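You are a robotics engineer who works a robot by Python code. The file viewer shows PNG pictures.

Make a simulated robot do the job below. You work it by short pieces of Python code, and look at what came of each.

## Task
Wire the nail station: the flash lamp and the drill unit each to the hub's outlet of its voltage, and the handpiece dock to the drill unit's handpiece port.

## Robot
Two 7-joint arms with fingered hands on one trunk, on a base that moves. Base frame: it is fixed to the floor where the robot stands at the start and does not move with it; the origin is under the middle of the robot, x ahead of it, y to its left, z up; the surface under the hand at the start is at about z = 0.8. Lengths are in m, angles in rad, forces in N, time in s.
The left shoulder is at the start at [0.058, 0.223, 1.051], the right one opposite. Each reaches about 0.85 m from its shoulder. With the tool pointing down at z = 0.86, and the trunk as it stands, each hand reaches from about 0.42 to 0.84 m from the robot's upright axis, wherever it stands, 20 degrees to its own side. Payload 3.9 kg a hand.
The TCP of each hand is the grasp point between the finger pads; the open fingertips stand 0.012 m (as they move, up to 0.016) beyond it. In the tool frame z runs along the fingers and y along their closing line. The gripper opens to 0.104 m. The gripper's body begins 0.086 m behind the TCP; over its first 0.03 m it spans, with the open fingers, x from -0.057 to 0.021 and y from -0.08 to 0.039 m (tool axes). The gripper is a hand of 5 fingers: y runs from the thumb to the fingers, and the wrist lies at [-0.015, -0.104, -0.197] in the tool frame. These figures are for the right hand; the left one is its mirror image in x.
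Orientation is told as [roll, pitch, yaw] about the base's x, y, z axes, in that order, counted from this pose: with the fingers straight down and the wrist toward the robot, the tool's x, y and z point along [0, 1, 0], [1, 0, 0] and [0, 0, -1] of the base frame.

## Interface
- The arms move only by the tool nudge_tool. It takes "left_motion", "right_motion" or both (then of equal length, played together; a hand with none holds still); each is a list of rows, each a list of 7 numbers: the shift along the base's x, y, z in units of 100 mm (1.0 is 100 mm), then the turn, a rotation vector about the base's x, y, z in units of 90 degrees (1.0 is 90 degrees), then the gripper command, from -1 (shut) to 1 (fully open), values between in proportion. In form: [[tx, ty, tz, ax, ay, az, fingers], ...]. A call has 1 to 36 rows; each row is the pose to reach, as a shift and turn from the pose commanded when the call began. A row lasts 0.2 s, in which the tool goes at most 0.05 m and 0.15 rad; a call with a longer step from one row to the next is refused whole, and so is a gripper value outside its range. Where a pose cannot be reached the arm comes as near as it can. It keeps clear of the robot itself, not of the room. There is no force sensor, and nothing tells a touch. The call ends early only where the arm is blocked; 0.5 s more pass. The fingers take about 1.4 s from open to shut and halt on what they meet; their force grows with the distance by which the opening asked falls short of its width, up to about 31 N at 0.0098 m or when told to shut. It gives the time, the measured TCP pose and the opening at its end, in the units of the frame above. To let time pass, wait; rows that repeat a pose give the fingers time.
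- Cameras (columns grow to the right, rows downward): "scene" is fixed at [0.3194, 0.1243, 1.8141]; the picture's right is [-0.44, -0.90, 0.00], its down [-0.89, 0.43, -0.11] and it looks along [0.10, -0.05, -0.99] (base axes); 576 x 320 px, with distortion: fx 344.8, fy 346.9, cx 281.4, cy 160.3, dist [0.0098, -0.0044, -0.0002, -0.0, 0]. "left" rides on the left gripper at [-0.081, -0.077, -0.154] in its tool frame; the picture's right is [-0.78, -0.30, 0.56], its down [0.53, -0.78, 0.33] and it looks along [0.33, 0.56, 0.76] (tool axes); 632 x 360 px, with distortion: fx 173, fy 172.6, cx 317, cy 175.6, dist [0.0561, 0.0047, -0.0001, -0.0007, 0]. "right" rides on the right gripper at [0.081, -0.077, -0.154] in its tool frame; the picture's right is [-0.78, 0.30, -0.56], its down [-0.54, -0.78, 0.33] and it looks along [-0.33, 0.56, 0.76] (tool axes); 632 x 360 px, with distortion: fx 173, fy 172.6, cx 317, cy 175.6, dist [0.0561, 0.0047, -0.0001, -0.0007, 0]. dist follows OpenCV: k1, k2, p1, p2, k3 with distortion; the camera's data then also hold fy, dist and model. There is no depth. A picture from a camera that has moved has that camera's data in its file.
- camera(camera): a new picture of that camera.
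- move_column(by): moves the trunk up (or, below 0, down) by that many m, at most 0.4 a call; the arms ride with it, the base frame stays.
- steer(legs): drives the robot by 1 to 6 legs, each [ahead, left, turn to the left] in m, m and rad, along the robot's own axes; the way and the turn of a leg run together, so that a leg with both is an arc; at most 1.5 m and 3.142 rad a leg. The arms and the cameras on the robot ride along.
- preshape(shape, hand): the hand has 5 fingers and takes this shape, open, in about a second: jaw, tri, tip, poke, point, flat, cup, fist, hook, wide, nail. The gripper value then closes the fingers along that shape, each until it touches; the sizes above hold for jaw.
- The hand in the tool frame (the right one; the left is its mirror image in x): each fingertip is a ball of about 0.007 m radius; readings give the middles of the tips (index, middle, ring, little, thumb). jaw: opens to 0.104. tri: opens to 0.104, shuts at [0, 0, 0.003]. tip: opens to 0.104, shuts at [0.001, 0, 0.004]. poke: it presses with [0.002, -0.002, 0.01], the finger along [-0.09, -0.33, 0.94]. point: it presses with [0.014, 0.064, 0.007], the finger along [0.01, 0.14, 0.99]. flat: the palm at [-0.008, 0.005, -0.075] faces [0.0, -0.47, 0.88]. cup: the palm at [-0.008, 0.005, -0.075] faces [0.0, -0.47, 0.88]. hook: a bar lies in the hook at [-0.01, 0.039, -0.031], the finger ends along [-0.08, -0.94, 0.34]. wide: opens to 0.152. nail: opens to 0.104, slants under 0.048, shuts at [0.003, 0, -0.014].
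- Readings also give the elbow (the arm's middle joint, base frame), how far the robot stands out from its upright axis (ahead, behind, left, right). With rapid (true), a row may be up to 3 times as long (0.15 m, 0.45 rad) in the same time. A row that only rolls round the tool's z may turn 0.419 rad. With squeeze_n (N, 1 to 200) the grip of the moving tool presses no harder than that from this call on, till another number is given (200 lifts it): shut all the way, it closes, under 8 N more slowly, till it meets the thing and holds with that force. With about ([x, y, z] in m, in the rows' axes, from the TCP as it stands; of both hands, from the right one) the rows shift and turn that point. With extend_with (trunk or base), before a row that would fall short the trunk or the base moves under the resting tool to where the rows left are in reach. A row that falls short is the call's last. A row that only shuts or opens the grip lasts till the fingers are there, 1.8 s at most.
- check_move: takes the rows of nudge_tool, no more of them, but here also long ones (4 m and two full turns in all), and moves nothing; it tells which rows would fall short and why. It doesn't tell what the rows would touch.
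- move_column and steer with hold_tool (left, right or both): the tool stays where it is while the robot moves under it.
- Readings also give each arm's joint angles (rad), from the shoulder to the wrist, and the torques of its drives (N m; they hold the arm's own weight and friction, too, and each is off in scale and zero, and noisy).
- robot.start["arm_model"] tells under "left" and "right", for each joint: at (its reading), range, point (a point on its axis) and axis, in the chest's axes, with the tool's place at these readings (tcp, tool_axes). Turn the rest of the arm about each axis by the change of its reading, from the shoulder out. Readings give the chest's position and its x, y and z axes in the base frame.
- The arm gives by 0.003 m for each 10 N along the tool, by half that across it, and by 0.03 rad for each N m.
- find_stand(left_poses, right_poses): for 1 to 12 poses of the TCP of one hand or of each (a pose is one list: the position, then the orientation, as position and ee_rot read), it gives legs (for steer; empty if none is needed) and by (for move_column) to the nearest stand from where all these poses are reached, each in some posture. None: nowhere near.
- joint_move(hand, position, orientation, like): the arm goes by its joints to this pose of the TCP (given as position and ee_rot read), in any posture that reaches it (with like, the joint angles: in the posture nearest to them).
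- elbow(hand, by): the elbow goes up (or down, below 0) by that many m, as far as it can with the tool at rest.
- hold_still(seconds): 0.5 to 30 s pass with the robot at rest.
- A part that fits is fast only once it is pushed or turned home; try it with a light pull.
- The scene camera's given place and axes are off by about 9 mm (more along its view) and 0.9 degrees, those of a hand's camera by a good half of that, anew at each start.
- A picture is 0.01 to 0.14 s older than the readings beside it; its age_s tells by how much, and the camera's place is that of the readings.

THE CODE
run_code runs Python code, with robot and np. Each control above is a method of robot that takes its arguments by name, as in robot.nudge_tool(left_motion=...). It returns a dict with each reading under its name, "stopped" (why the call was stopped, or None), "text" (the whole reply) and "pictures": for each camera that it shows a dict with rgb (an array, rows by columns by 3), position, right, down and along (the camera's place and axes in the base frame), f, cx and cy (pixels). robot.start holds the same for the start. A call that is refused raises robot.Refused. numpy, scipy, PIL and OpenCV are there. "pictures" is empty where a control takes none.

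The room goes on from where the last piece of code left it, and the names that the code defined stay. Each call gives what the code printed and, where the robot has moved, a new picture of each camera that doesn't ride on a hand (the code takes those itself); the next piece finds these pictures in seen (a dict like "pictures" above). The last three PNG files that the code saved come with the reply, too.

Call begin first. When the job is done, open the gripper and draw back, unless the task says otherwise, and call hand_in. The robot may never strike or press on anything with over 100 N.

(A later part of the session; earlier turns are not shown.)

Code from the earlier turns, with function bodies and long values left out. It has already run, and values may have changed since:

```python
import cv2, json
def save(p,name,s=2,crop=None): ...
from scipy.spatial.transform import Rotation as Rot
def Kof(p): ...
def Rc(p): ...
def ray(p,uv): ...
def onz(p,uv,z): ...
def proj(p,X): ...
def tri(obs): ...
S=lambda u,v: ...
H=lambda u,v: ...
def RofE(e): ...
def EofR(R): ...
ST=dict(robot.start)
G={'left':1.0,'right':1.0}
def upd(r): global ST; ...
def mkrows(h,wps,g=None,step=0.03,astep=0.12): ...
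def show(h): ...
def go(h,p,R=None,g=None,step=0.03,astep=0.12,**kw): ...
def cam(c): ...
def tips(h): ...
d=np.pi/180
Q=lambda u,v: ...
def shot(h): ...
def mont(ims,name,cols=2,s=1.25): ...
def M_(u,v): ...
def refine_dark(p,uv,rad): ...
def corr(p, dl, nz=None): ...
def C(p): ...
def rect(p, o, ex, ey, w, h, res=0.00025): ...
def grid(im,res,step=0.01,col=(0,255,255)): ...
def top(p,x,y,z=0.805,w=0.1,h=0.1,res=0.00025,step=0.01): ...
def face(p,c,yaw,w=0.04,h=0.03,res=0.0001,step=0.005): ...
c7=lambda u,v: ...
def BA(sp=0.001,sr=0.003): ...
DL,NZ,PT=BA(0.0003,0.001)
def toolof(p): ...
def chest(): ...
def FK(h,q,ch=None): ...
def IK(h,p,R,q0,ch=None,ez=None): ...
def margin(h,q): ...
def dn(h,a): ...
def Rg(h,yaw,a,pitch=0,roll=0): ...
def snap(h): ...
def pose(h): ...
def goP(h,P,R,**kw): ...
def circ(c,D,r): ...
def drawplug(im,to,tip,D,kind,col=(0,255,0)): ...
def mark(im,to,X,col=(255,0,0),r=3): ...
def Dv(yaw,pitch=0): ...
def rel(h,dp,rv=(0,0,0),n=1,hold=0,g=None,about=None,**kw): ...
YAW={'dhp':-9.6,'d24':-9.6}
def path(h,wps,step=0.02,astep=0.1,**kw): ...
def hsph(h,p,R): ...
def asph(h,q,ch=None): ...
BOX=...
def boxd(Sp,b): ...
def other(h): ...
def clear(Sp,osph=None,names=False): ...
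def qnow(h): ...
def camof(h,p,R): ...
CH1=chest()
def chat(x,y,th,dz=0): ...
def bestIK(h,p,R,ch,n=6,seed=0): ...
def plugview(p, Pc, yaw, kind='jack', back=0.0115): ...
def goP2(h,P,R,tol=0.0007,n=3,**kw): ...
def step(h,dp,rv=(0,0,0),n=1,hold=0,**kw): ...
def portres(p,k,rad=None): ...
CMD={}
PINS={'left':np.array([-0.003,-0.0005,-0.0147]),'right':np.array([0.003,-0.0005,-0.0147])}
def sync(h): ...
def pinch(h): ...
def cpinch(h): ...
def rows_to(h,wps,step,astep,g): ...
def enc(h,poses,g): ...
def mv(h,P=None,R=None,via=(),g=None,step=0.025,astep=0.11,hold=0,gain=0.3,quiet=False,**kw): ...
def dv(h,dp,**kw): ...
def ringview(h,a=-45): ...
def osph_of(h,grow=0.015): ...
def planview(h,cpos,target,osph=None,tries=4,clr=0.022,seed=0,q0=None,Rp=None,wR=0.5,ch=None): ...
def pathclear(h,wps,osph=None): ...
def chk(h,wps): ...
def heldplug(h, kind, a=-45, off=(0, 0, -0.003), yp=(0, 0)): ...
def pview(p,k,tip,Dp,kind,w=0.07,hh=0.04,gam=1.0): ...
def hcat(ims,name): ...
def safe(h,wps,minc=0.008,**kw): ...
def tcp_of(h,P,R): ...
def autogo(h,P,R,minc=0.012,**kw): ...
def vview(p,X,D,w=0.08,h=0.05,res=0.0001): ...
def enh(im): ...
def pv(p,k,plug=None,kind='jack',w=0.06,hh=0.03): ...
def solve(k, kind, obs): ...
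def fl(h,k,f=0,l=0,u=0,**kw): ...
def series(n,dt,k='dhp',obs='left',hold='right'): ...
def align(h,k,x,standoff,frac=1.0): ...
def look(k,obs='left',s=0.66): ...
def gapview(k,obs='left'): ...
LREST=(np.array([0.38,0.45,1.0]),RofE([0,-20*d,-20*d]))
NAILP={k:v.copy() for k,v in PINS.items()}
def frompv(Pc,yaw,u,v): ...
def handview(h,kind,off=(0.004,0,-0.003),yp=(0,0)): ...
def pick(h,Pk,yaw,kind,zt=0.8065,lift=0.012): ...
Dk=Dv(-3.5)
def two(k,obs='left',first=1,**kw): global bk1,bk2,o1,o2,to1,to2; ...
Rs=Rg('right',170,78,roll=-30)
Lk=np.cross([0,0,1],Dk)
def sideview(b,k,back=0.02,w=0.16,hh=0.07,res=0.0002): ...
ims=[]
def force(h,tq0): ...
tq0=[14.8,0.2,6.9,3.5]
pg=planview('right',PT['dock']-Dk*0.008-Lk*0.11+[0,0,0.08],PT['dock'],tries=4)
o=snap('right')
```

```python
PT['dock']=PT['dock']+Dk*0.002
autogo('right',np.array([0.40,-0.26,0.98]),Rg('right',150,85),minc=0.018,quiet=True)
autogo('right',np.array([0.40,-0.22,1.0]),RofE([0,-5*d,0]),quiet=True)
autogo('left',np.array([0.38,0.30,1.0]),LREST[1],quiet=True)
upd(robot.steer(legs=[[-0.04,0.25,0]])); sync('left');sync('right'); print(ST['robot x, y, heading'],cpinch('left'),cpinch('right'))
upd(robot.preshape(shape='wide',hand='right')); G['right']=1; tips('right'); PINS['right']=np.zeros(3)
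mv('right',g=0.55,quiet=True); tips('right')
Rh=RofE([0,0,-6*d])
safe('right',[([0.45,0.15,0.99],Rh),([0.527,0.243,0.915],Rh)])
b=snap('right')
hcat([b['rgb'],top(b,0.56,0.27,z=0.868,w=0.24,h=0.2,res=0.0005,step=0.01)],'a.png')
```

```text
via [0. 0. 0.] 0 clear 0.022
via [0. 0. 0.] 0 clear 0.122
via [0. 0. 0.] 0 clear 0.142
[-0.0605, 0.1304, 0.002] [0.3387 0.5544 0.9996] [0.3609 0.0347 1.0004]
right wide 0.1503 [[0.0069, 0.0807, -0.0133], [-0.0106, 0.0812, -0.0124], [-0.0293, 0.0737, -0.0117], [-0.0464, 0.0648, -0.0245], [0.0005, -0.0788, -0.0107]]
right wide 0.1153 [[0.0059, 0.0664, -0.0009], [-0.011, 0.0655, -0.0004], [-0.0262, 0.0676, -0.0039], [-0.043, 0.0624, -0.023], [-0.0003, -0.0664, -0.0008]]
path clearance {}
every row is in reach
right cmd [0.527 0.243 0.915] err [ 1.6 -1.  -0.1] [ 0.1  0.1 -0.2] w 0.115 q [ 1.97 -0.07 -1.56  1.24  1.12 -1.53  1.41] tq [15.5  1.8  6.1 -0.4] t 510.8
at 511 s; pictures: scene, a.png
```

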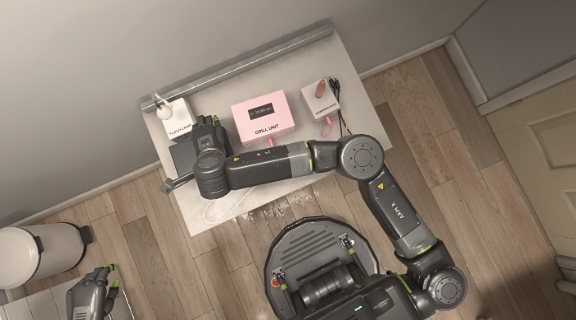

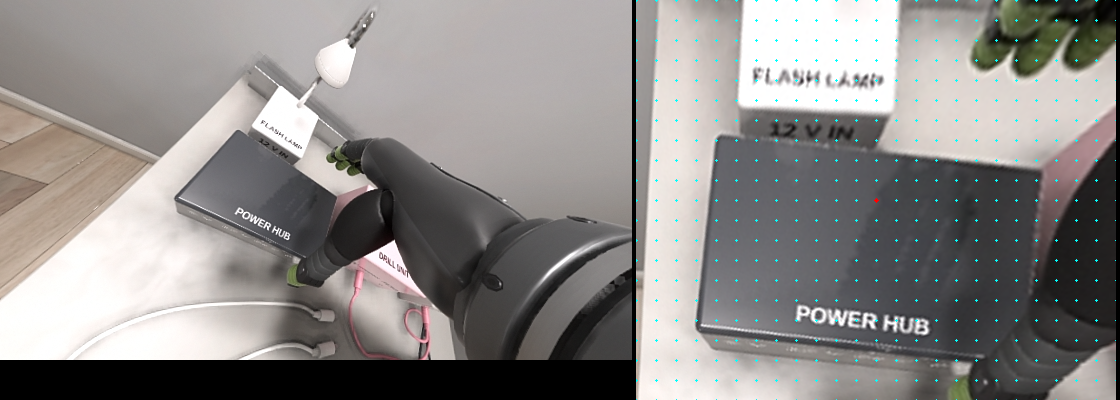

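```python
mv('right',[0.530,0.243,0.885],step=0.012); mv('right',[0.5305,0.243,0.848],step=0.008,gain=0); tips('right')
tq0=ST['right_joint torques'][:4]
mv('right',g=0.0,squeeze_n=25,gain=0,hold=4); tips('right'); print(force('right',tq0))
tq0=ST['right_joint torques'][:4]
assert chk('right',[(cpinch('right')+[-0.087,0,0],None)])
dv('right',[-0.02,0,0],step=0.004,gain=0); print(force('right',tq0)); tips('right')
b=snap('right'); hcat([b['rgb']],'a.png')
```

```text
right cmd [0.53  0.243 0.885] err [0.7 0.4 0. ] [ 0.2 -0.  -0.2] w 0.115 q [ 1.92 -0.07 -1.58  1.25  1.08 -1.5   1.44] tq [15.1  0.5  6.3 -0.6] t 511.7
right cmd [0.5305 0.243  0.848 ] err [ 0.6 -0.6 -1.3] [ 0.1  0.  -0.1] w 0.115 q [ 1.85 -0.06 -1.62  1.26  1.02 -1.46  1.48] tq [15.1  0.1  6.5 -0.4] t 513.2
right wide 0.115 [[0.0059, 0.0664, -0.0009], [-0.011, 0.0655, -0.0004], [-0.0262, 0.0676, -0.0039], [-0.0426, 0.0626, -0.0229], [0.0002, -0.065, -0.0014]]
right cmd [0.5305 0.243  0.848 ] err [ 1.9 -0.4  1.3] [ 0.1 -0.2  0.1] w 0.0974 q [ 1.86 -0.06 -1.61  1.26  1.02 -1.46  1.47] tq [13.9  0.6  5.2  0.1] t 514.7
right wide 0.0974 [[0.0065, 0.0615, 0.0009], [-0.0108, 0.055, 0.004], [-0.0282, 0.0558, 0.0001], [-0.043, 0.0572, -0.0186], [-0.0003, -0.0622, 0.0009]]
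[-3.9 -3.9 -1.3]
every row is in reach
right cmd [0.5105 0.243  0.848 ] err [ 4.7 -2.1  1.5] [ 0.  -0.3 -0.7] w 0.0984 q [ 1.87 -0.05 -1.63  1.34  1.02 -1.5   1.54] tq [11.5 -4.   5.7  3.6] t 516.1
[-10.1   2.5  -1.2]
right wide 0.0984 [[0.0057, 0.0632, 0.0001], [-0.0114, 0.0562, 0.0036], [-0.028, 0.0567, 0.0003], [-0.0435, 0.0573, -0.0197], [0.0026, -0.0571, 0.0014]]
at 516 s; pictures: scene, a.png
```

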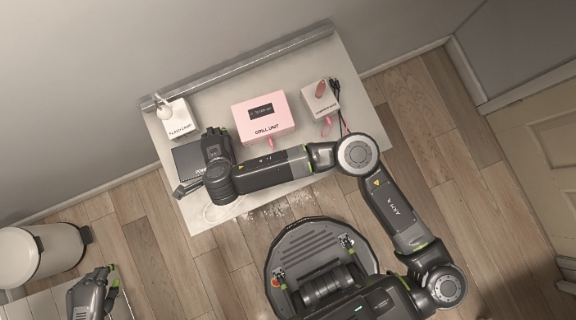

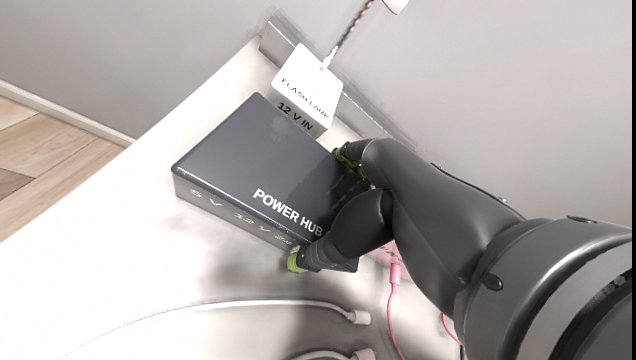

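```python
Rh2=RofE([0,0,2*d])
mv('right',[0.443,0.246,0.848],Rh2,step=0.005,astep=0.02,gain=0); print(force('right',tq0))
b=snap('right'); hcat([b['rgb'],top(b,0.48,0.27,z=0.868,w=0.24,h=0.3,res=0.00075,step=0.01)],'a.png')
```

```text
right cmd [0.443 0.246 0.848] err [ 5.8 -4.3  4.3] [-0.1 -0.8 -1.2] w 0.0994 q [ 1.88  0.01 -1.62  1.63  1.02 -1.55  1.62] tq [ 7.6 -4.9  4.8  5.2] t 519.5
[-14.4   2.4  -6.9]
at 520 s; pictures: scene, a.png
```

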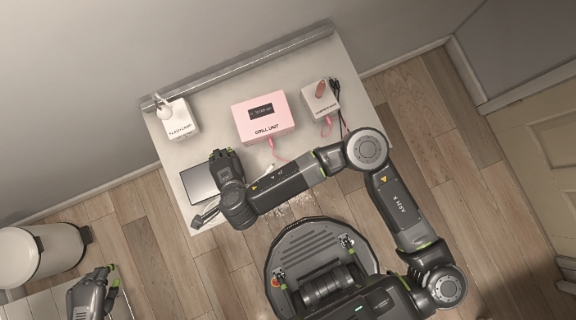

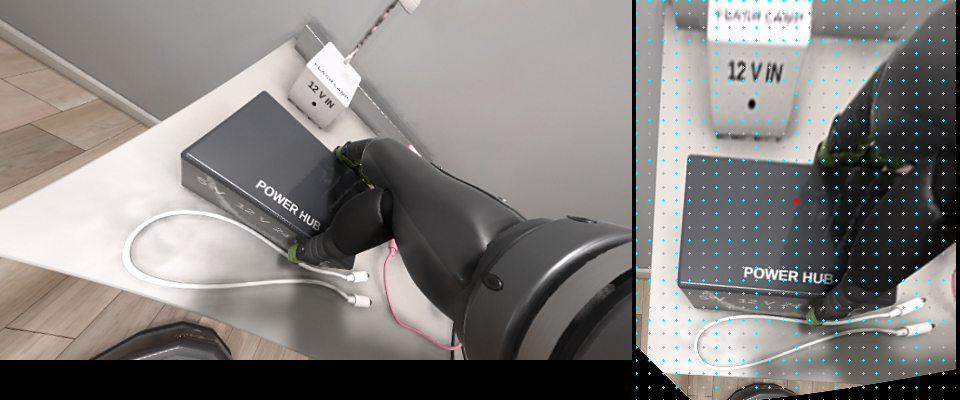

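```python
dv('right',[0.005,-0.003,0.002],gain=0,quiet=True)
mv('right',g=0.62,gain=0,quiet=True,hold=2)
dv('right',[0,0,0.075],step=0.015)
BOX['hub']=([0.458,0.272,0.835],[0.05,0.081,0.036],-4)
upd(robot.preshape(shape='nail',hand='right')); G['right']=1; PINS['right']=NAILP['right'].copy(); mv('right',g=-0.8,quiet=True)
W=[]
for P_,e in (([0.50,0.22,0.94],[0,-10,0]),([0.55,0.20,0.93],[0,-25,10]),([0.53,0.16,0.94],[-15,-20,25]),([0.36,0.20,0.93],[0,-35,0]),([0.33,0.13,0.90],[0,-25,20])):
    autogo('right',np.array(P_),RofE(np.array(e)*d),quiet=True); W.append(snap('right'))
PT['lamp']=np.array([0.607,0.297,0.829]); YAW['lamp']=-3
ims=[face(w,PT['lamp'],-3*d,0.05,0.05,0.0002,0.005) for w in W[:3]]
hcat(ims+[top(W[1],0.65,0.295,z=0.864,w=0.13,h=0.16,res=0.0004,step=0.01)],'a.png')
hcat([W[3]['rgb'],W[4]['rgb']],'b.png')
```

```text
right cmd [0.448 0.243 0.925] err [-0.2 -0.9 -1. ] [ 0.1 -0.1  0. ] w 0.1227 q [ 1.99  0.02 -1.51  1.59  1.14 -1.6   1.51] tq [14.  1.  7. -1.] t 524.9
via [0. 0. 0.] 0 clear 0.044
via [0. 0. 0.] 0 clear 0.035
via [0. 0. 0.] 0 clear 0.025
via [0. 0. 0.] 0 clear 0.024
Traceback (most recent call last):
  File "code86", line 9, in <module>
    autogo('right',np.array(P_),RofE(np.array(e)*d),quiet=True); W.append(snap('right'))
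    ~~~~~~^^^^^^^^^^^^^^^^^^^^^^^^^^^^^^^^^^^^^^^^^^^^^^^^^^^^^
  File "code50", line 16, in autogo
    raise Exception('no way: %s'%best)
Exception: no way: right hand would fall short: row 4, 5, 6 (row 4: joint 4 at its end (1 is at the shoulder); short by 0.022 m and 0.105 rad; the last pose is in reach with the trunk moved by 0.05 m; with extend_with t
at 534 s; pictures: scene
```

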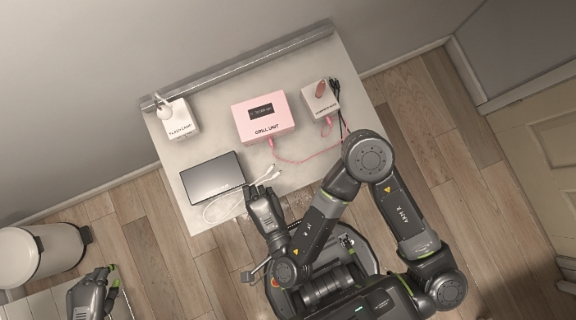

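```python
PT['lamp']=np.array([0.607,0.297,0.829]); YAW['lamp']=-3
ims=[face(w,PT['lamp'],-3*d,0.05,0.05,0.0002,0.005) for w in W[:3]]
hcat(ims+[top(W[1],0.65,0.295,z=0.864,w=0.13,h=0.16,res=0.0004,step=0.01)],'a.png')
for w in W[:3]: print(portres(w,'lamp'))
autogo('right',np.array([0.40,0.03,0.90]),RofE([0,-5*d,10*d]),quiet=True); b=snap('right')
hcat([W[3]['rgb'],top(b,0.40,0.17,z=0.805,w=0.24,h=0.14,res=0.00033,step=0.01)],'b.png')
```

```text
[2.3711 0.6182]
[ 1.8753 -1.796 ]
[2.9738 1.0038]
via [0. 0. 0.] 0 clear 0.044
at 536 s; pictures: scene, a.png, b.png
```

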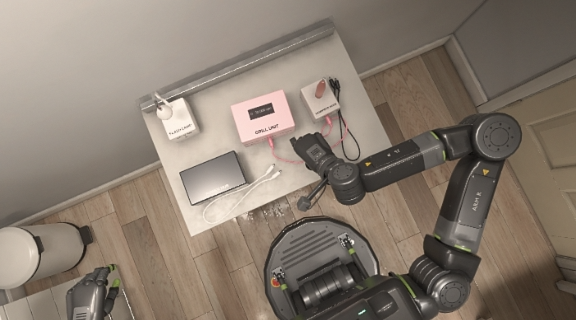

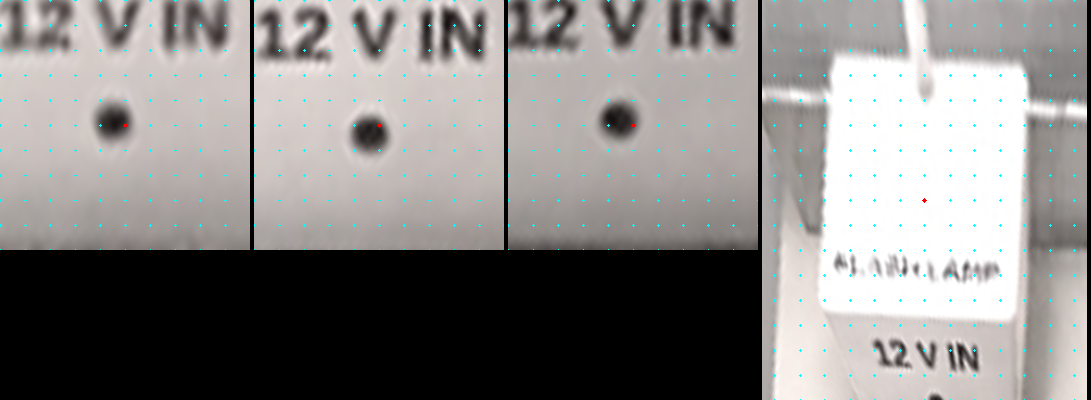

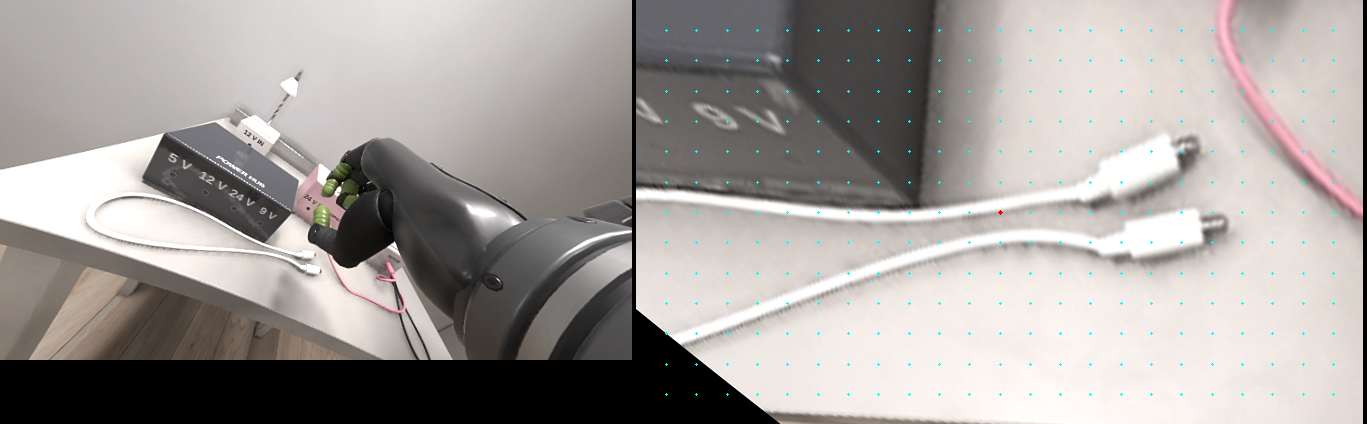

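```python
Xs=[]
for w in W[:3]:
    r_=portres(w,'lamp'); X=PT['lamp']+np.cross([0,0,1],Dv(-3))*r_[0]/1000+[0,0,r_[1]/1000]; Xs.append(onz(w,proj(w,X)[0],0.829))
print(np.array(Xs)); PT['lamp']=np.mean(Xs,0); YAW['lamp']=-2.9
BOX['hub']=([0.458,0.274,0.835],[0.05,0.081,0.036],-4)
dv('right',[0,0,0.04],quiet=True)
upd(robot.preshape(shape='point',hand='right')); G['right']=1; POINT=np.array([0.0143,0.0633,-0.0005]); PINS['right']=POINT.copy()
R_=RofE([0,0,0])
assert chk('right',[([0.41,0.094,0.86],R_),([0.408,0.094,0.808],R_),([0.38,0.115,0.808],R_)])
mv('right',[0.4105,0.094,0.83],R_,via=[([0.41,0.094,0.87],R_)],quiet=True)
mv('right',[0.4105,0.094,0.8085],step=0.006,gain=0)
mv('right',[0.379,0.113,0.8085],via=[([0.402,0.116,0.8085],None)],step=0.005,gain=0)
dv('right',[0,-0.03,0.05],quiet=True)
b=snap('right'); hcat([top(b,0.40,0.15,z=0.805,w=0.2,h=0.14,res=0.00033,step=0.01)],'a.png')
```

```text
[[0.6077 0.2994 0.829 ]
 [0.6053 0.2985 0.829 ]
 [0.6084 0.3004 0.829 ]]
every row is in reach
right cmd [0.4105 0.094  0.8085] err [-0.2  1.9  0.1] [-0.  -0.  -0.1] w 0.0958 q [ 1.95  0.46 -1.85  2.33  0.94 -1.52  1.95] tq [10.9  0.   5.7 -0.1] t 541.4
right cmd [0.379  0.113  0.8085] err [-0.9 -0.7  1. ] [-0.  -0.  -0.1] w 0.0958 q [ 1.95  0.36 -1.83  2.38  0.97 -1.61  2.07] tq [10.7 -0.4  5.7  0.3] t 543.8
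at 545 s; pictures: scene, a.png
```

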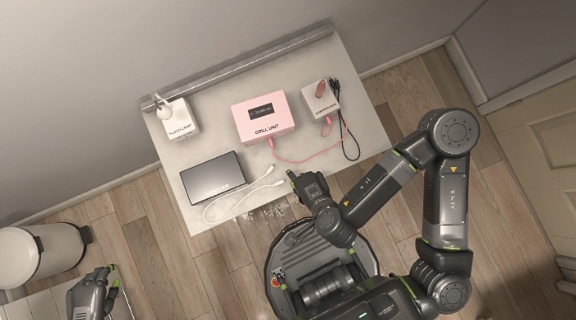

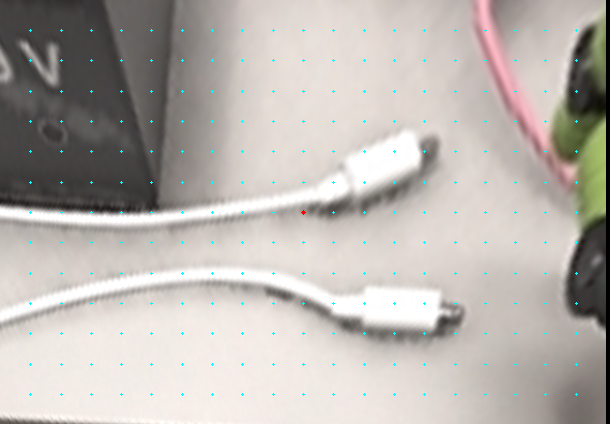

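```python
Pc=np.array([0.4155,0.1235,0]); Dw=Dv(-63)
mv('right',Pc+[0,0,0.83],via=[(Pc+[0,0,0.86],None)],quiet=True)
mv('right',Pc+[0,0,0.8205],step=0.005); tq0=ST['right_joint torques'][:4]
mv('right',Pc+[0,0,0.817],step=0.002,gain=0,hold=1); print(force('right',tq0))
mv('right',Pc+Dw*0.023+[0,0,0.817],step=0.004,gain=0); print(force('right',tq0))
dv('right',[0,-0.02,0.05],via=[(cpinch('right')+[0,0,0.02],None)],quiet=True)
b=snap('right'); hcat([top(b,0.40,0.13,z=0.805,w=0.2,h=0.14,res=0.00033,step=0.01)],'a.png')
```

```text
right cmd [0.4155 0.1235 0.8205] err [0.6 0.9 0.1] [-0.1  0.1  0. ] w 0.0958 q [ 1.97  0.37 -1.81  2.26  1.   -1.54  1.95] tq [11.3 -0.3  5.9  0.1] t 547.2
right cmd [0.4155 0.1235 0.817 ] err [-1.   0.2 -0. ] [ 0.1 -0.3 -0. ] w 0.0002 q [ 1.96  0.37 -1.82  2.26  0.99 -1.54  1.96] tq [10.9 -0.1  5.1  0. ] t 548.3
[ 0.2 -0.9 -1.2]
right cmd [0.4259 0.103  0.817 ] err [ 0.6 -0.   1.7] [ 0.  -0.1 -0. ] w 0.0959 q [ 1.97  0.44 -1.84  2.27  0.97 -1.5   1.91] tq [10.9  0.6  5.3 -0.3] t 550.0
[ 0.8 -1.8 -1. ]
at 551 s; pictures: scene, a.png
```

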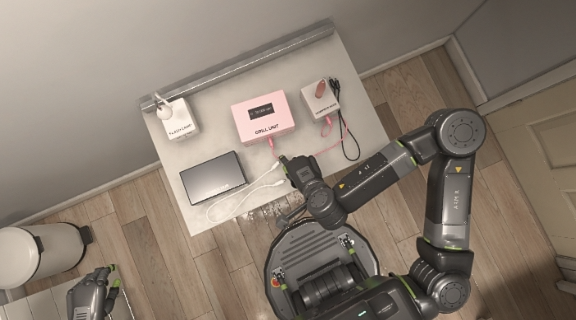

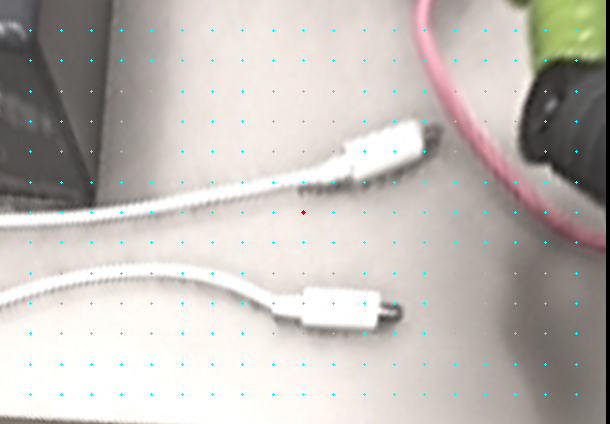

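```python
autogo('right',np.array([0.40,-0.02,1.0]),R_,quiet=True)
upd(robot.preshape(shape='nail',hand='right')); G['right']=1; PINS['right']=NAILP['right'].copy(); mv('right',g=-0.9,quiet=True)
upd(robot.preshape(shape='nail',hand='left')); G['left']=1; PINS['left']=NAILP['left'].copy(); mv('left',g=-0.58,quiet=True)
CH0=chest(); B0=np.array(ST['robot x, y, heading']); print(CH0,B0)
def chat(x,y,th,hi=False):
    Rz=Rot.from_euler('z',th*d).as_matrix()
    return (np.array([x,y,1.144 if hi else 1.04])+Rz@[-0.01 if hi else 0.026,0,0],Rz@(CH1[1] if hi else CH0[1]))
Dl=Dv(-2.9); Ll=np.cross([0,0,1],Dl); Pl=PT['lamp']-Dl*0.016+[0,0,0.004]; Rl=Rg('left',-2.9,90,roll=-6)
for bx,by,th,hi in ((-0.02,-0.03,0,False),(-0.0,-0.03,0,True),(-0.0,-0.1,10,True),(0.0,0.03,0,True)):
    ch=chat(bx,by,th,hi); out=[]
    for nm,P_,R in (('pick',[0.418,0.107,0.807],Rg('left',-67,90)),('lamp',Pl,Rl),('lamp+',Pl+Dl*0.015,Rl)):
        o=[x for x in bestIK('left',tcp_of('left',P_,R),R,ch,n=6) if x[1][5]<0]
        print(bx,by,th,hi,nm,o[0] if o else None)
```

```text
via [0. 0. 0.] 0 clear 0.068
(array([-0.0361,  0.1319,  1.0372]), array([[ 0.9813,  0.0017,  0.1926],
       [-0.0019,  1.    ,  0.0006],
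       [-0.1926, -0.0009,  0.9813]])) [-0.0605  0.1304  0.002 ]
-0.02 -0.03 0 False pick (0.22, array([ 2.04,  0.61, -2.04,  2.3 ,  0.98, -1.53,  2.16]), array([0.32, 0.36, 1.1 ]))
-0.02 -0.03 0 False lamp (0.38, array([ 2.01,  0.62, -2.03,  1.3 ,  1.4 , -1.63,  2.17]), array([0.31, 0.37, 1.09]))
-0.02 -0.03 0 False lamp+ (0.39, array([ 1.99,  0.58, -2.02,  1.22,  1.4 , -1.62,  2.12]), array([0.32, 0.36, 1.09]))
-0.0 -0.03 0 True pick (0.39, array([ 1.49,  0.61, -1.98,  2.12,  0.63, -1.54,  2.11]), array([0.3 , 0.37, 1.1 ]))
-0.0 -0.03 0 True lamp (0.51, array([ 1.6 ,  0.55, -1.95,  1.13,  1.26, -1.5 ,  2.17]), array([0.32, 0.35, 1.13]))
-0.0 -0.03 0 True lamp+ (0.52, array([ 1.59,  0.51, -1.94,  1.03,  1.27, -1.49,  2.12]), array([0.32, 0.33, 1.12]))
-0.0 -0.1 10 True pick (0.47, array([ 1.45,  0.66, -1.9 ,  2.05,  0.58, -1.39,  1.86]), array([0.22, 0.35, 1.09]))
-0.0 -0.1 10 True lamp (0.6, array([ 1.54,  0.34, -1.9 ,  0.77,  1.24, -1.41,  1.89]), array([0.28, 0.27, 1.11]))
-0.0 -0.1 10 True lamp+ (0.58, array([ 1.51,  0.26, -1.84,  0.61,  1.21, -1.4 ,  1.8 ]), array([0.29, 0.24, 1.1 ]))
0.0 0.03 0 True pick (0.46, array([ 1.56,  0.38, -2.03,  2.03,  0.74, -1.55,  2.24]), array([0.34, 0.36, 1.11]))
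0.0 0.03 0 True lamp (0.47, array([ 1.62,  0.44, -1.98,  1.13,  1.31, -1.53,  2.27]), array([0.33, 0.37, 1.13]))
0.0 0.03 0 True lamp+ (0.48, array([ 1.6 ,  0.39, -1.97,  1.02,  1.31, -1.52,  2.21]), array([0.34, 0.36, 1.13]))
at 561 s; pictures: scene
```

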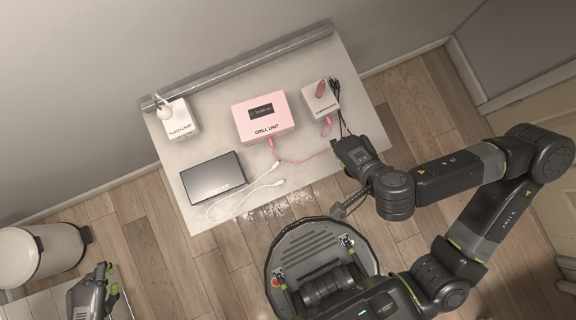

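```python
BOX['lamp']=([0.656,0.297,0.833],[0.05,0.04,0.033],-2.9)
ch=chat(0.0,0.0,0,True)
ql=[x for x in bestIK('left',tcp_of('left',Pl-Dl*0.012,Rl),Rl,ch,n=6) if x[1][5]<0][0][1]
osl=asph('left',ql,ch); print(clear(osl,None,True)); osl[:,3]+=0.008
tg=PT['lamp']-Dl*0.012
for cp_ in ([0.585,0.19,0.865],[0.575,0.13,0.925]):
    pvx=planview('right',np.array(cp_),tg,osph=osl,ch=ch,tries=10,clr=0.015,q0=np.array([1.5,0.1,-1.5,1.0,0.5,-0.8,0.5]))
    if cp_[2]<0.9: pvlow=pvx
    else: pvhi=pvx
```

```text
{'table': (0.008, 0), 'hub': (0.005, 3), 'lamp': (0.011, 1), 'lamphead': (0.017, 8)}
view cost 2.771 q [ 1.32 -0.15 -1.58  0.85 -0.59  0.97 -0.91] tcp [0.444  0.2968 0.9323] e [-108.   56.  170.] cam [0.5676 0.1555 0.9295] clear {'hub': (0.014, 4), 'drill': (0.013, 8), 'other': (0.014, 6)}
view cost 1.421 q [ 1.11 -0.09 -1.06  0.89  0.15 -0.26  0.15] tcp [0.7043 0.1594 0.9215] e [-39. -36.  68.] cam [0.5202 0.1231 0.9282] clear {'wall': (0.014, 0), 'drill': (0.015, 8), 'handpiece': (0.015, 10), 'other': (0.014, 4)}
at 561 s; pictures: none, as the robot has not moved
```

```python
OUT={}
for by in (0.0,0.07):
    ch=chat(0.0,by,0,True)
    ql=[x for x in bestIK('left',tcp_of('left',Pl-Dl*0.012,Rl),Rl,ch,n=6) if x[1][5]<0][0][1]; print(by,'left q',ql)
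    osl=asph('left',ql,ch); osl[:,3]+=0.008
    for cp_ in ([0.56,0.06,0.955],[0.56,0.11,0.935]):
        OUT[by,cp_[1]]=planview('right',np.array(cp_),tg,osph=osl,ch=ch,tries=10,clr=0.017,q0=np.array([1.5,0.1,-1.5,1.0,0.0,0.3,0.0]),seed=1)
```

```text
0.0 left q [ 1.62  0.53 -1.97  1.21  1.28 -1.53  2.26]
view cost 0.001 q [ 1.46  0.09 -1.63  1.15 -0.62  1.02 -0.43] tcp [0.448  0.2106 0.948 ] e [ -83.   43. -176.] cam [0.5599 0.06   0.955 ] clear {'handpiece': (0.017, 10), 'other': (0.027, 2)}
view cost 0.001 q [ 1.46 -0.05 -1.74  1.03 -0.52  0.84 -0.59] tcp [0.4578 0.2672 0.9264] e [-88.  49. 177.] cam [0.5596 0.1096 0.9351] clear {'hub': (0.017, 1), 'drill': (0.02, 8), 'other': (0.017, 2)}
0.07 left q [ 1.63  0.38 -1.99  1.18  1.34 -1.56  2.36]
view cost 0.001 q [ 1.61  0.22 -1.86  1.33 -0.58  0.77 -0.32] tcp [0.4833 0.2281 0.9213] e [-73.  46. 179.] cam [0.56  0.06  0.955] clear {'hub': (0.018, 1), 'other': (0.017, 2)}
view cost 0.001 q [ 1.51  0.13 -1.79  1.2  -0.48  0.89 -0.55] tcp [0.4563 0.2662 0.9238] e [ -83.   45. -179.] cam [0.56  0.11  0.935] clear {'hub': (0.017, 1), 'drill': (0.02, 8), 'other': (0.017, 6)}
at 561 s; pictures: none, as the robot has not moved
```

```python
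mv('right',[0.37,-0.12,1.0],quiet=True)
upd(robot.move_column(by=0.1)); upd(robot.steer(legs=[[0.055,-0.09,0]])); sync('left');sync('right'); print(ST['robot x, y, heading'],ST['chest position'],cpinch('left'),cpinch('right'))
Pw=np.array([0.420,0.1033,0.805])
safe('left',[([0.42,0.2,1.0],Rg('left',-75,90)),(Pw+[0,0.003,0.055],Rg('left',-67,90))])
a=snap('left'); hcat([plugview(a,Pw,-67,'barrel'),a['rgb']],'a.png')
```

```text
[-0.0075, 0.0405, 0.0] [-0.019, 0.0433, 1.1449] [0.3865 0.4627 1.1168] [ 0.4238 -0.2085  1.1014]
path clearance {'hub': (0.03, 3), 'plugA': (0.012, 0)}
every row is in reach
left cmd [0.42   0.1063 0.86  ] err [ 3.7 -4.1  0.4] [ 0.  -0.  -0.1] w 0.0221 q [ 1.31  0.44 -1.57  2.05  0.64 -1.84  1.92] tq [17.6 -0.4  6.9  3. ] t 571.4
at 571 s; pictures: scene, a.png
```

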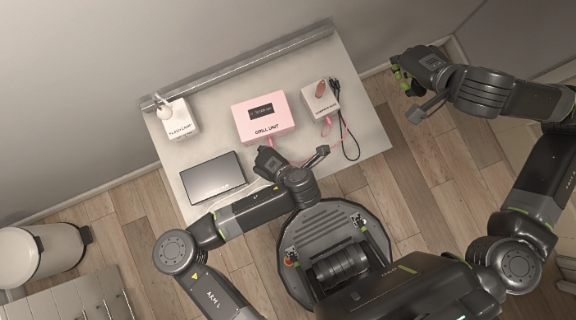

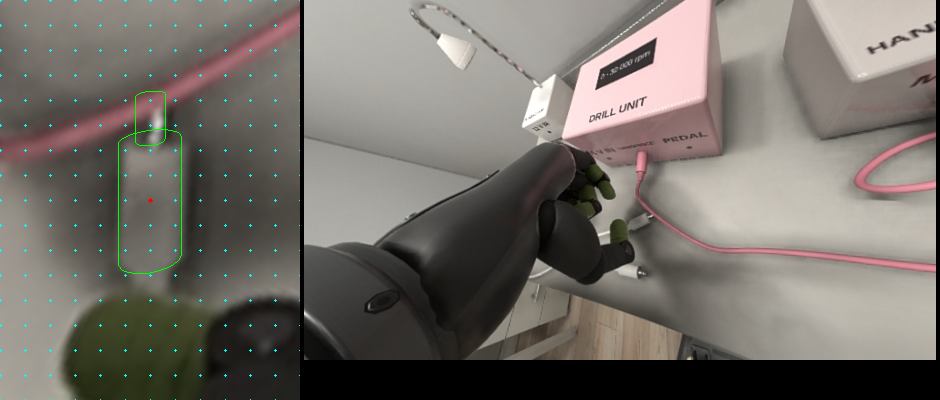

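```python
sync('left')
Pk=frompv(Pw,-67,154,224); print(Pk)
pick('left',Pk,-69,'barrel',lift=0.006)
```

```text
[0.4174 0.1074 0.805 ]
  large error, resync
left cmd [0.4174 0.1074 0.812 ] err [ 0.5 -0.3 -0.3] [ 0.3 -0.  -0.3] w 0.0221 q [ 1.24  0.45 -1.66  2.02  0.54 -1.75  1.93] tq [16.7 -0.3  6.6  3. ] t 574.4
left cmd [0.4174 0.1074 0.8065] err [0.4 0.4 2.6] [-0.1  0.3  0.3] w 0.0222 q [ 1.23  0.45 -1.66  2.01  0.54 -1.74  1.93] tq [15.7 -0.8  5.8  2.5] t 575.2
left nail 0.0222 [[-0.0018, 0.018, -0.0137], [0.0089, -0.0043, -0.0473], [0.0246, -0.0067, -0.0554], [0.0363, -0.0089, -0.0617], [-0.0019, -0.0189, -0.0146]]
left cmd [0.4174 0.1074 0.8125] err [-0.8 -0.9 -0.5] [-0.2  0.4  0.2] w 0.0088 q [ 1.24  0.45 -1.65  2.02  0.55 -1.75  1.93] tq [18.2 -0.8  6.8  3. ] t 576.7
left nail 0.0088 [[-0.0042, 0.0098, -0.0143], [0.009, -0.0039, -0.052], [0.0254, -0.0071, -0.0604], [0.0357, -0.0074, -0.0664], [-0.0027, -0.0129, -0.016]]
at 577 s; pictures: scene, a.png
```

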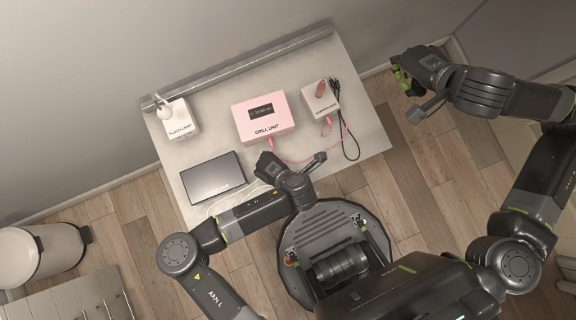

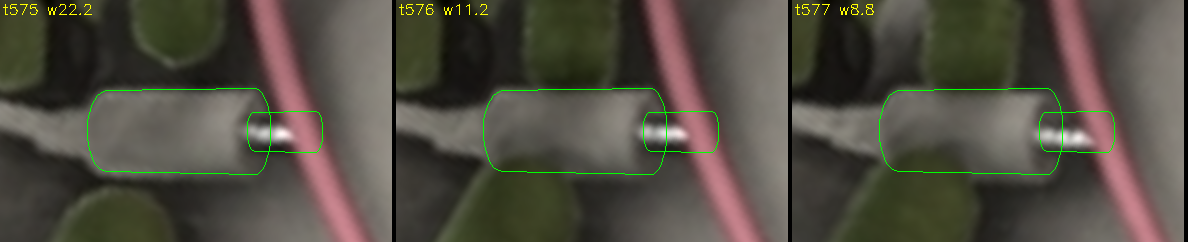

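```python
Rl=Rg('left',-2.9,90,roll=-3)
Pst=PT['lamp']-Dl*0.047+[0,0,0.02]
wps=[([0.414,0.116,0.813],None),([0.416,0.116,0.86],None),([0.44,0.14,0.905],Rg('left',-35,90)),([0.51,0.17,0.91],Rg('left',-10,90)),([0.565,0.215,0.895],Rg('left',-5,90)),([0.565,0.235,0.866],None),([0.562,0.308,0.866],Rg('left',-2.9,90,roll=3)),(Pst+[0,0,0.012],Rl)]
for i in range(2,len(wps)+1): pass
pathclear('left',wps); assert chk('left',wps)
mv('left',*wps[3],via=wps[:3],step=0.012,squeeze_n=8); tips('left')
ims=[handview('left','barrel')]; hcat(ims,'a.png')
print(pathclear('left',wps[4:]))
```

```text
path clearance {'table': (-0.012, 0), 'hub': (0.003, 3), 'plugA': (0.005, 1), 'drill': (-0.002, 0), 'lamp': (0.021, 1), 'lamphead': (0.023, 8)}
every row is in reach
left cmd [0.51 0.17 0.91] err [ 0.2 -0.4 -1.4] [-0.2 -0.3 -0. ] w 0.0067 q [ 1.73  0.28 -1.86  1.49  1.34 -1.86  2.57] tq [21.5 -0.7  7.  -0.2] t 580.8
left nail 0.0067 [[-0.004, 0.009, -0.014], [0.0099, -0.0024, -0.0597], [0.0249, -0.004, -0.0655], [0.0371, -0.0046, -0.0699], [-0.0027, -0.0126, -0.0148]]
path clearance {'hub': (0.003, 3), 'drill': (0.004, 0), 'lamp': (0.021, 1), 'lamphead': (0.023, 8)}
0.003
at 581 s; pictures: scene, a.png
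```

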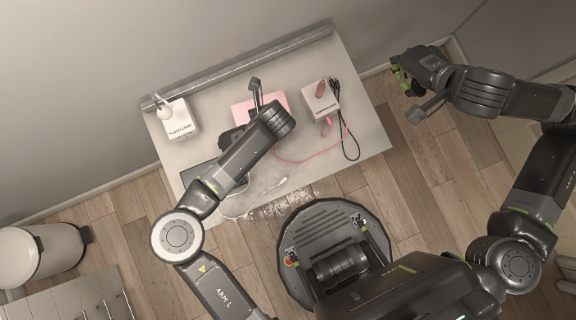

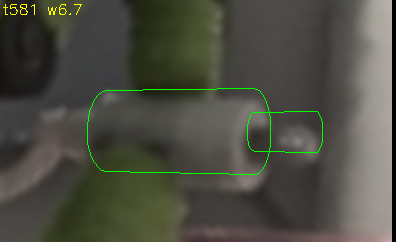

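```python
mv('left',*wps[-1],via=wps[4:-1],step=0.01); tips('left')
a=snap('left'); hcat([handview('left','barrel'),a['rgb']],'a.png')
```

```text
left cmd [0.5602 0.3018 0.861 ] err [ 1.1 -0.   0.3] [-0.   0.   0.1] w 0.0067 q [ 1.7   0.48 -1.99  1.31  1.31 -1.63  2.38] tq [21.9 -0.5  6.3 -0.5] t 585.5
left nail 0.0067 [[-0.004, 0.009, -0.014], [0.0099, -0.0024, -0.0597], [0.0249, -0.004, -0.0655], [0.0371, -0.0046, -0.0699], [-0.0027, -0.0126, -0.0148]]
at 585 s; pictures: scene, a.png
```

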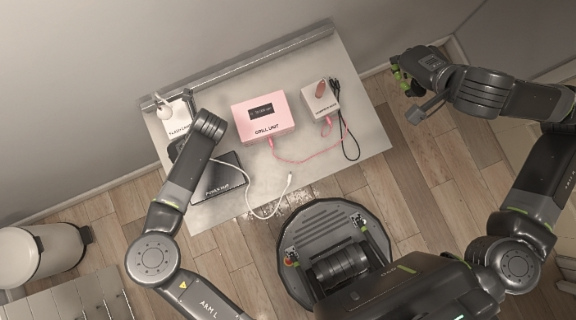

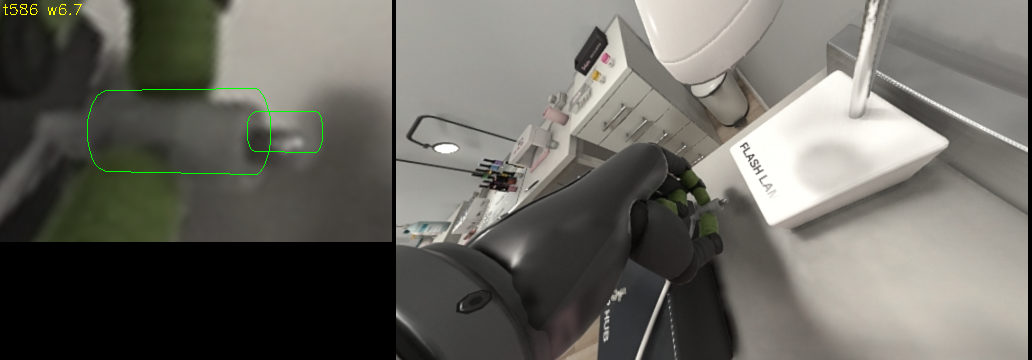

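```python
osl=osph_of('left',0.008)
qv=OUT[0.07,0.11][2]
pvL=planview('right',np.array([0.565,0.11,0.935]),PT['lamp']-Dl*0.012,osph=np.r_[osl,hsph('left',tcp_of('left',PT['lamp']-Dl*0.04+[0,0,0.004],Rl),Rl)+[0,0,0,0.008]],tries=1,clr=0.017,q0=qv,Rp=OUT[0.07,0.11][1])
pre=(pvL[0]+[-0.10,-0.10,0.06],pvL[1])
w_=[([0.36,-0.05,1.03],Rot.from_matrix([CMD['right'][1],pvL[1]]).mean().as_matrix()),pre,pvL[:2]]
pathclear('right',w_); chk('right',w_)
s_=cam('scene')
hcat([top(a,0.55,0.28,z=0.869,w=0.16,h=0.14,res=0.00035,step=0.01),cv2.resize(s_['rgb'][140:240,200:330],None,fx=4,fy=4,interpolation=cv2.INTER_CUBIC)],'a.png')
```

```text
view cost 0.007 q [ 1.45  0.09 -1.71  1.12 -0.5   0.94 -0.79] tcp [0.445  0.2542 0.9295] e [-96.  53. 178.] cam [0.5646 0.1095 0.9353] clear {'hub': (0.017, 1), 'drill': (0.02, 8), 'other': (0.017, 2)}
path clearance {'hub': (0.017, 1), 'drill': (0.02, 8), 'other': (0.025, 2)}
every row is in reach
at 585 s; pictures: scene, a.png
```

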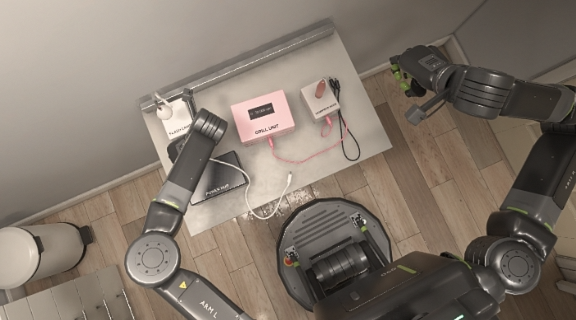

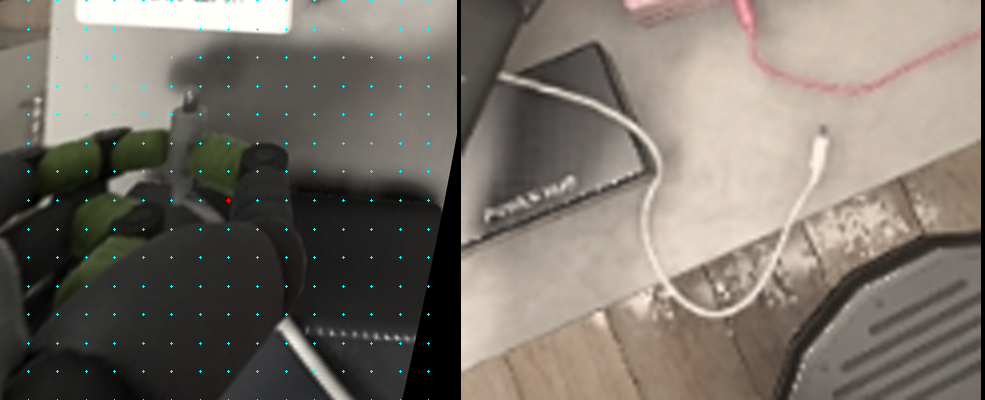

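```python
mv('left',PT['lamp']-Dl*0.038+[0,0,0.004],Rl,via=[(PT['lamp']-Dl*0.038+[0,0,0.028],Rl)],step=0.006,hold=1); tips('left')
mv('right',*w_[-1],via=w_[:-1])
o1=snap('right'); i1,to1,bk1=pv(o1,'lamp',kind='barrel')
a=snap('left'); i2,to2,bk2=pv(a,'lamp',kind='barrel')
print(to1(PT['lamp']),to2(PT['lamp']))
hcat([i1,i2],'a.png'); hcat([o1['rgb'],top(a,0.64,0.295,z=0.864,w=0.11,h=0.1,res=0.00025,step=0.005)],'b.png')
```

```text
left cmd [0.5691 0.3013 0.833 ] err [ 0.  -1.4  0.6] [ 0.  -0.1  0.1] w 0.0066 q [ 1.66  0.44 -2.02  1.24  1.31 -1.57  2.37] tq [23.1  0.   5.5 -0.2] t 587.1
left nail 0.0066 [[-0.004, 0.009, -0.014], [0.0099, -0.0024, -0.0597], [0.0249, -0.004, -0.0655], [0.0371, -0.0046, -0.0699], [-0.0025, -0.0125, -0.0154]]
right cmd [0.4484 0.2397 0.9272] err [ 2.8 -0.6 -2.5] [-0.1  0.1 -0.2] w 0.0058 q [ 1.2   0.08 -1.27  1.14  2.1  -1.12  2.58] tq [15.1 -2.1  6.2  4.1] t 594.2
[[648.2403 187.    ]] [[642.533 187.   ]]
at 594 s; pictures: scene, a.png, b.png
```

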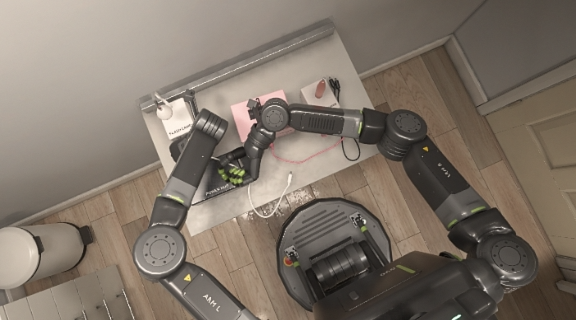

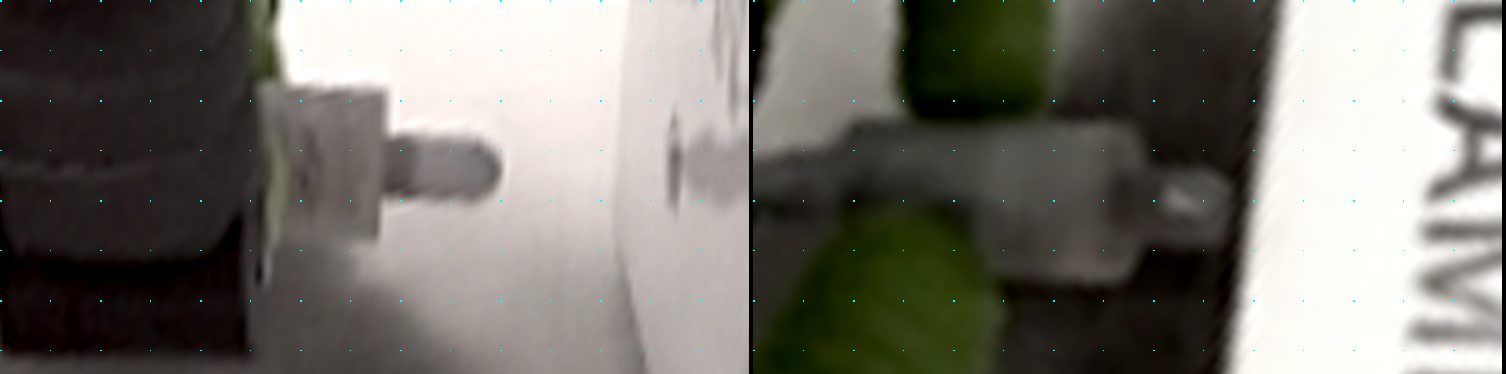

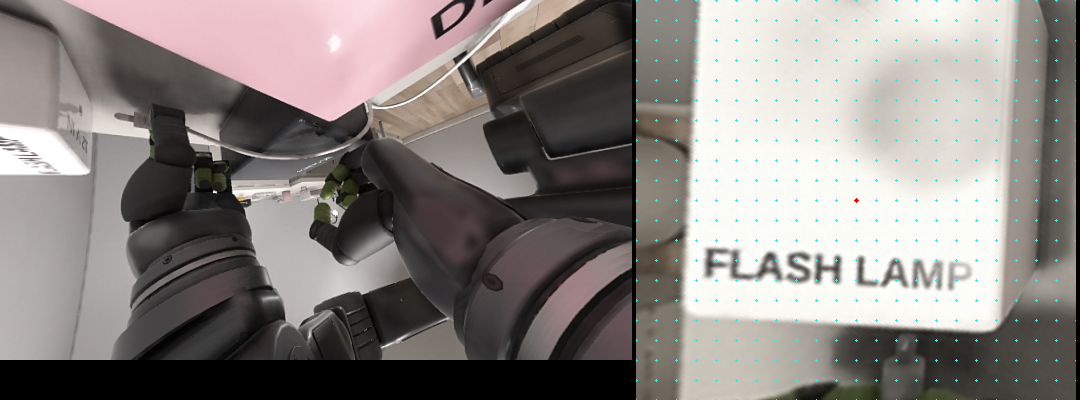

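```python
ARM=0.025
x=solve('lamp','barrel',[(o1,bk1,(674,165),(502,168),(384,165),None),(a,bk2,(668,203),(479,208),(372,205),None)])
align('left','lamp',x,3.0,0.0)
ims=[look('lamp','right',0.5)]
for f in (2.5,2.5,2):
    fl('left','lamp',f); ims.append(look('lamp','right',0.5))
hcat(ims,'a.png'); tips('left')
```

```text
tip fwd/left/up mm [-14.36  -1.     0.57] yaw,pitch [-3.9  2.4] res 0.43
left cmd [0.5806 0.3013 0.8326] err [-1.6 -0.1 -1. ] [-0.1 -0.   0.2] w 0.0067 q [ 1.65  0.41 -2.01  1.18  1.31 -1.57  2.34] tq [22.8 -0.6  5.6 -0.3] t 596.0
left cmd [0.5831 0.3012 0.8326] err [-0.4 -0.3  0.1] [-0.1 -0.   0.1] w 0.0067 q [ 1.64  0.4  -2.01  1.16  1.31 -1.57  2.33] tq [23.6 -0.9  5.7 -1. ] t 597.5
left cmd [0.5855 0.3011 0.8326] err [-1.9 -0.3  0.8] [-0.1 -0.1  0.1] w 0.0067 q [ 1.64  0.4  -2.01  1.15  1.31 -1.57  2.32] tq [22.9 -0.9  5.4 -0.7] t 598.1
left cmd [0.5875 0.301  0.8326] err [-1.4  1.1  0.5] [-0.1 -0.1  0.1] w 0.0067 q [ 1.64  0.39 -2.01  1.13  1.31 -1.57  2.31] tq [24.1 -1.5  6.  -1. ] t 598.7
left nail 0.0067 [[-0.004, 0.009, -0.014], [0.0099, -0.0024, -0.0597], [0.0249, -0.004, -0.0655], [0.0371, -0.0046, -0.0699], [-0.0028, -0.0118, -0.015]]
at 599 s; pictures: scene, a.png
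```

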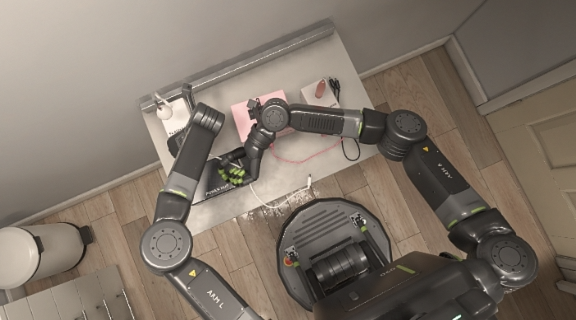

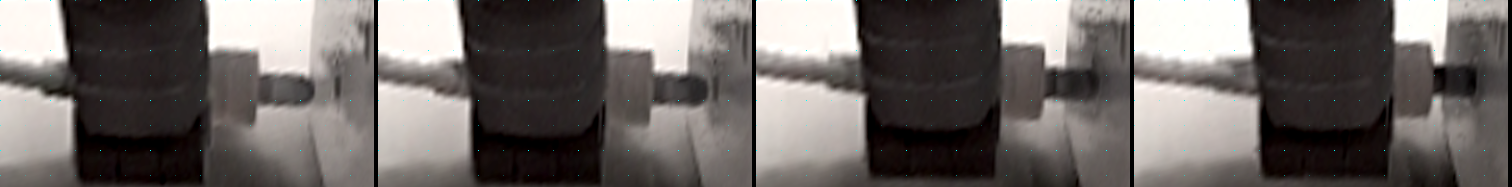

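```python
def look(k,obs='left',s=0.66,sh=0.0):
    o=snap(obs); old=PT[k].copy(); PT[k]=old+Dv(YAW[k])*sh; im=pv(o,k)[0]; PT[k]=old
    return cv2.resize(im,None,fx=s,fy=s,interpolation=cv2.INTER_AREA)
tq0=[22.9,-0.8,5.5,-0.5]
ims=[]
for f in (2.5,2.5,2.5,2.5):
    fl('left','lamp',f,squeeze_n=22); print(force('left',tq0)); ims.append(look('lamp','right',0.5,0.015))
hcat(ims,'a.png'); tips('left')
```

```text
left cmd [0.59   0.3009 0.8326] err [-0.4  0.6  1.5] [-0.1 -0.1  0.1] w 0.0059 q [ 1.64  0.39 -2.    1.11  1.31 -1.56  2.31] tq [25.1 -0.8  6.2 -1.3] t 599.6
[2.7 0.3 2.5]
left cmd [0.5925 0.3007 0.8326] err [-2.8  0.3 -0. ] [-0.2 -0.1  0.2] w 0.0059 q [ 1.63  0.38 -2.    1.1   1.31 -1.56  2.3 ] tq [25.5 -1.3  6.5 -1.9] t 600.4
[ 8.3 -0.3  0. ]
left cmd [0.595  0.3006 0.8326] err [-2.9  0.2  0.9] [-0.2 -0.1  0.2] w 0.0059 q [ 1.63  0.38 -2.    1.08  1.31 -1.56  2.29] tq [25.2 -1.2  6.3 -1.7] t 601.0
[ 7.  -0.3  0.2]
left cmd [0.5975 0.3005 0.8326] err [-2.3  1.   0.1] [-0.  0.  0.] w 0.0059 q [ 1.63  0.37 -2.    1.06  1.31 -1.56  2.28] tq [25.3 -1.2  6.  -1.8] t 601.6
[7.3 0.1 0.2]
left nail 0.0059 [[-0.004, 0.009, -0.014], [0.0099, -0.0024, -0.0597], [0.0246, -0.0039, -0.0662], [0.0371, -0.0046, -0.0699], [-0.0038, -0.0126, -0.0152]]
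at 602 s; pictures: scene, a.png
```

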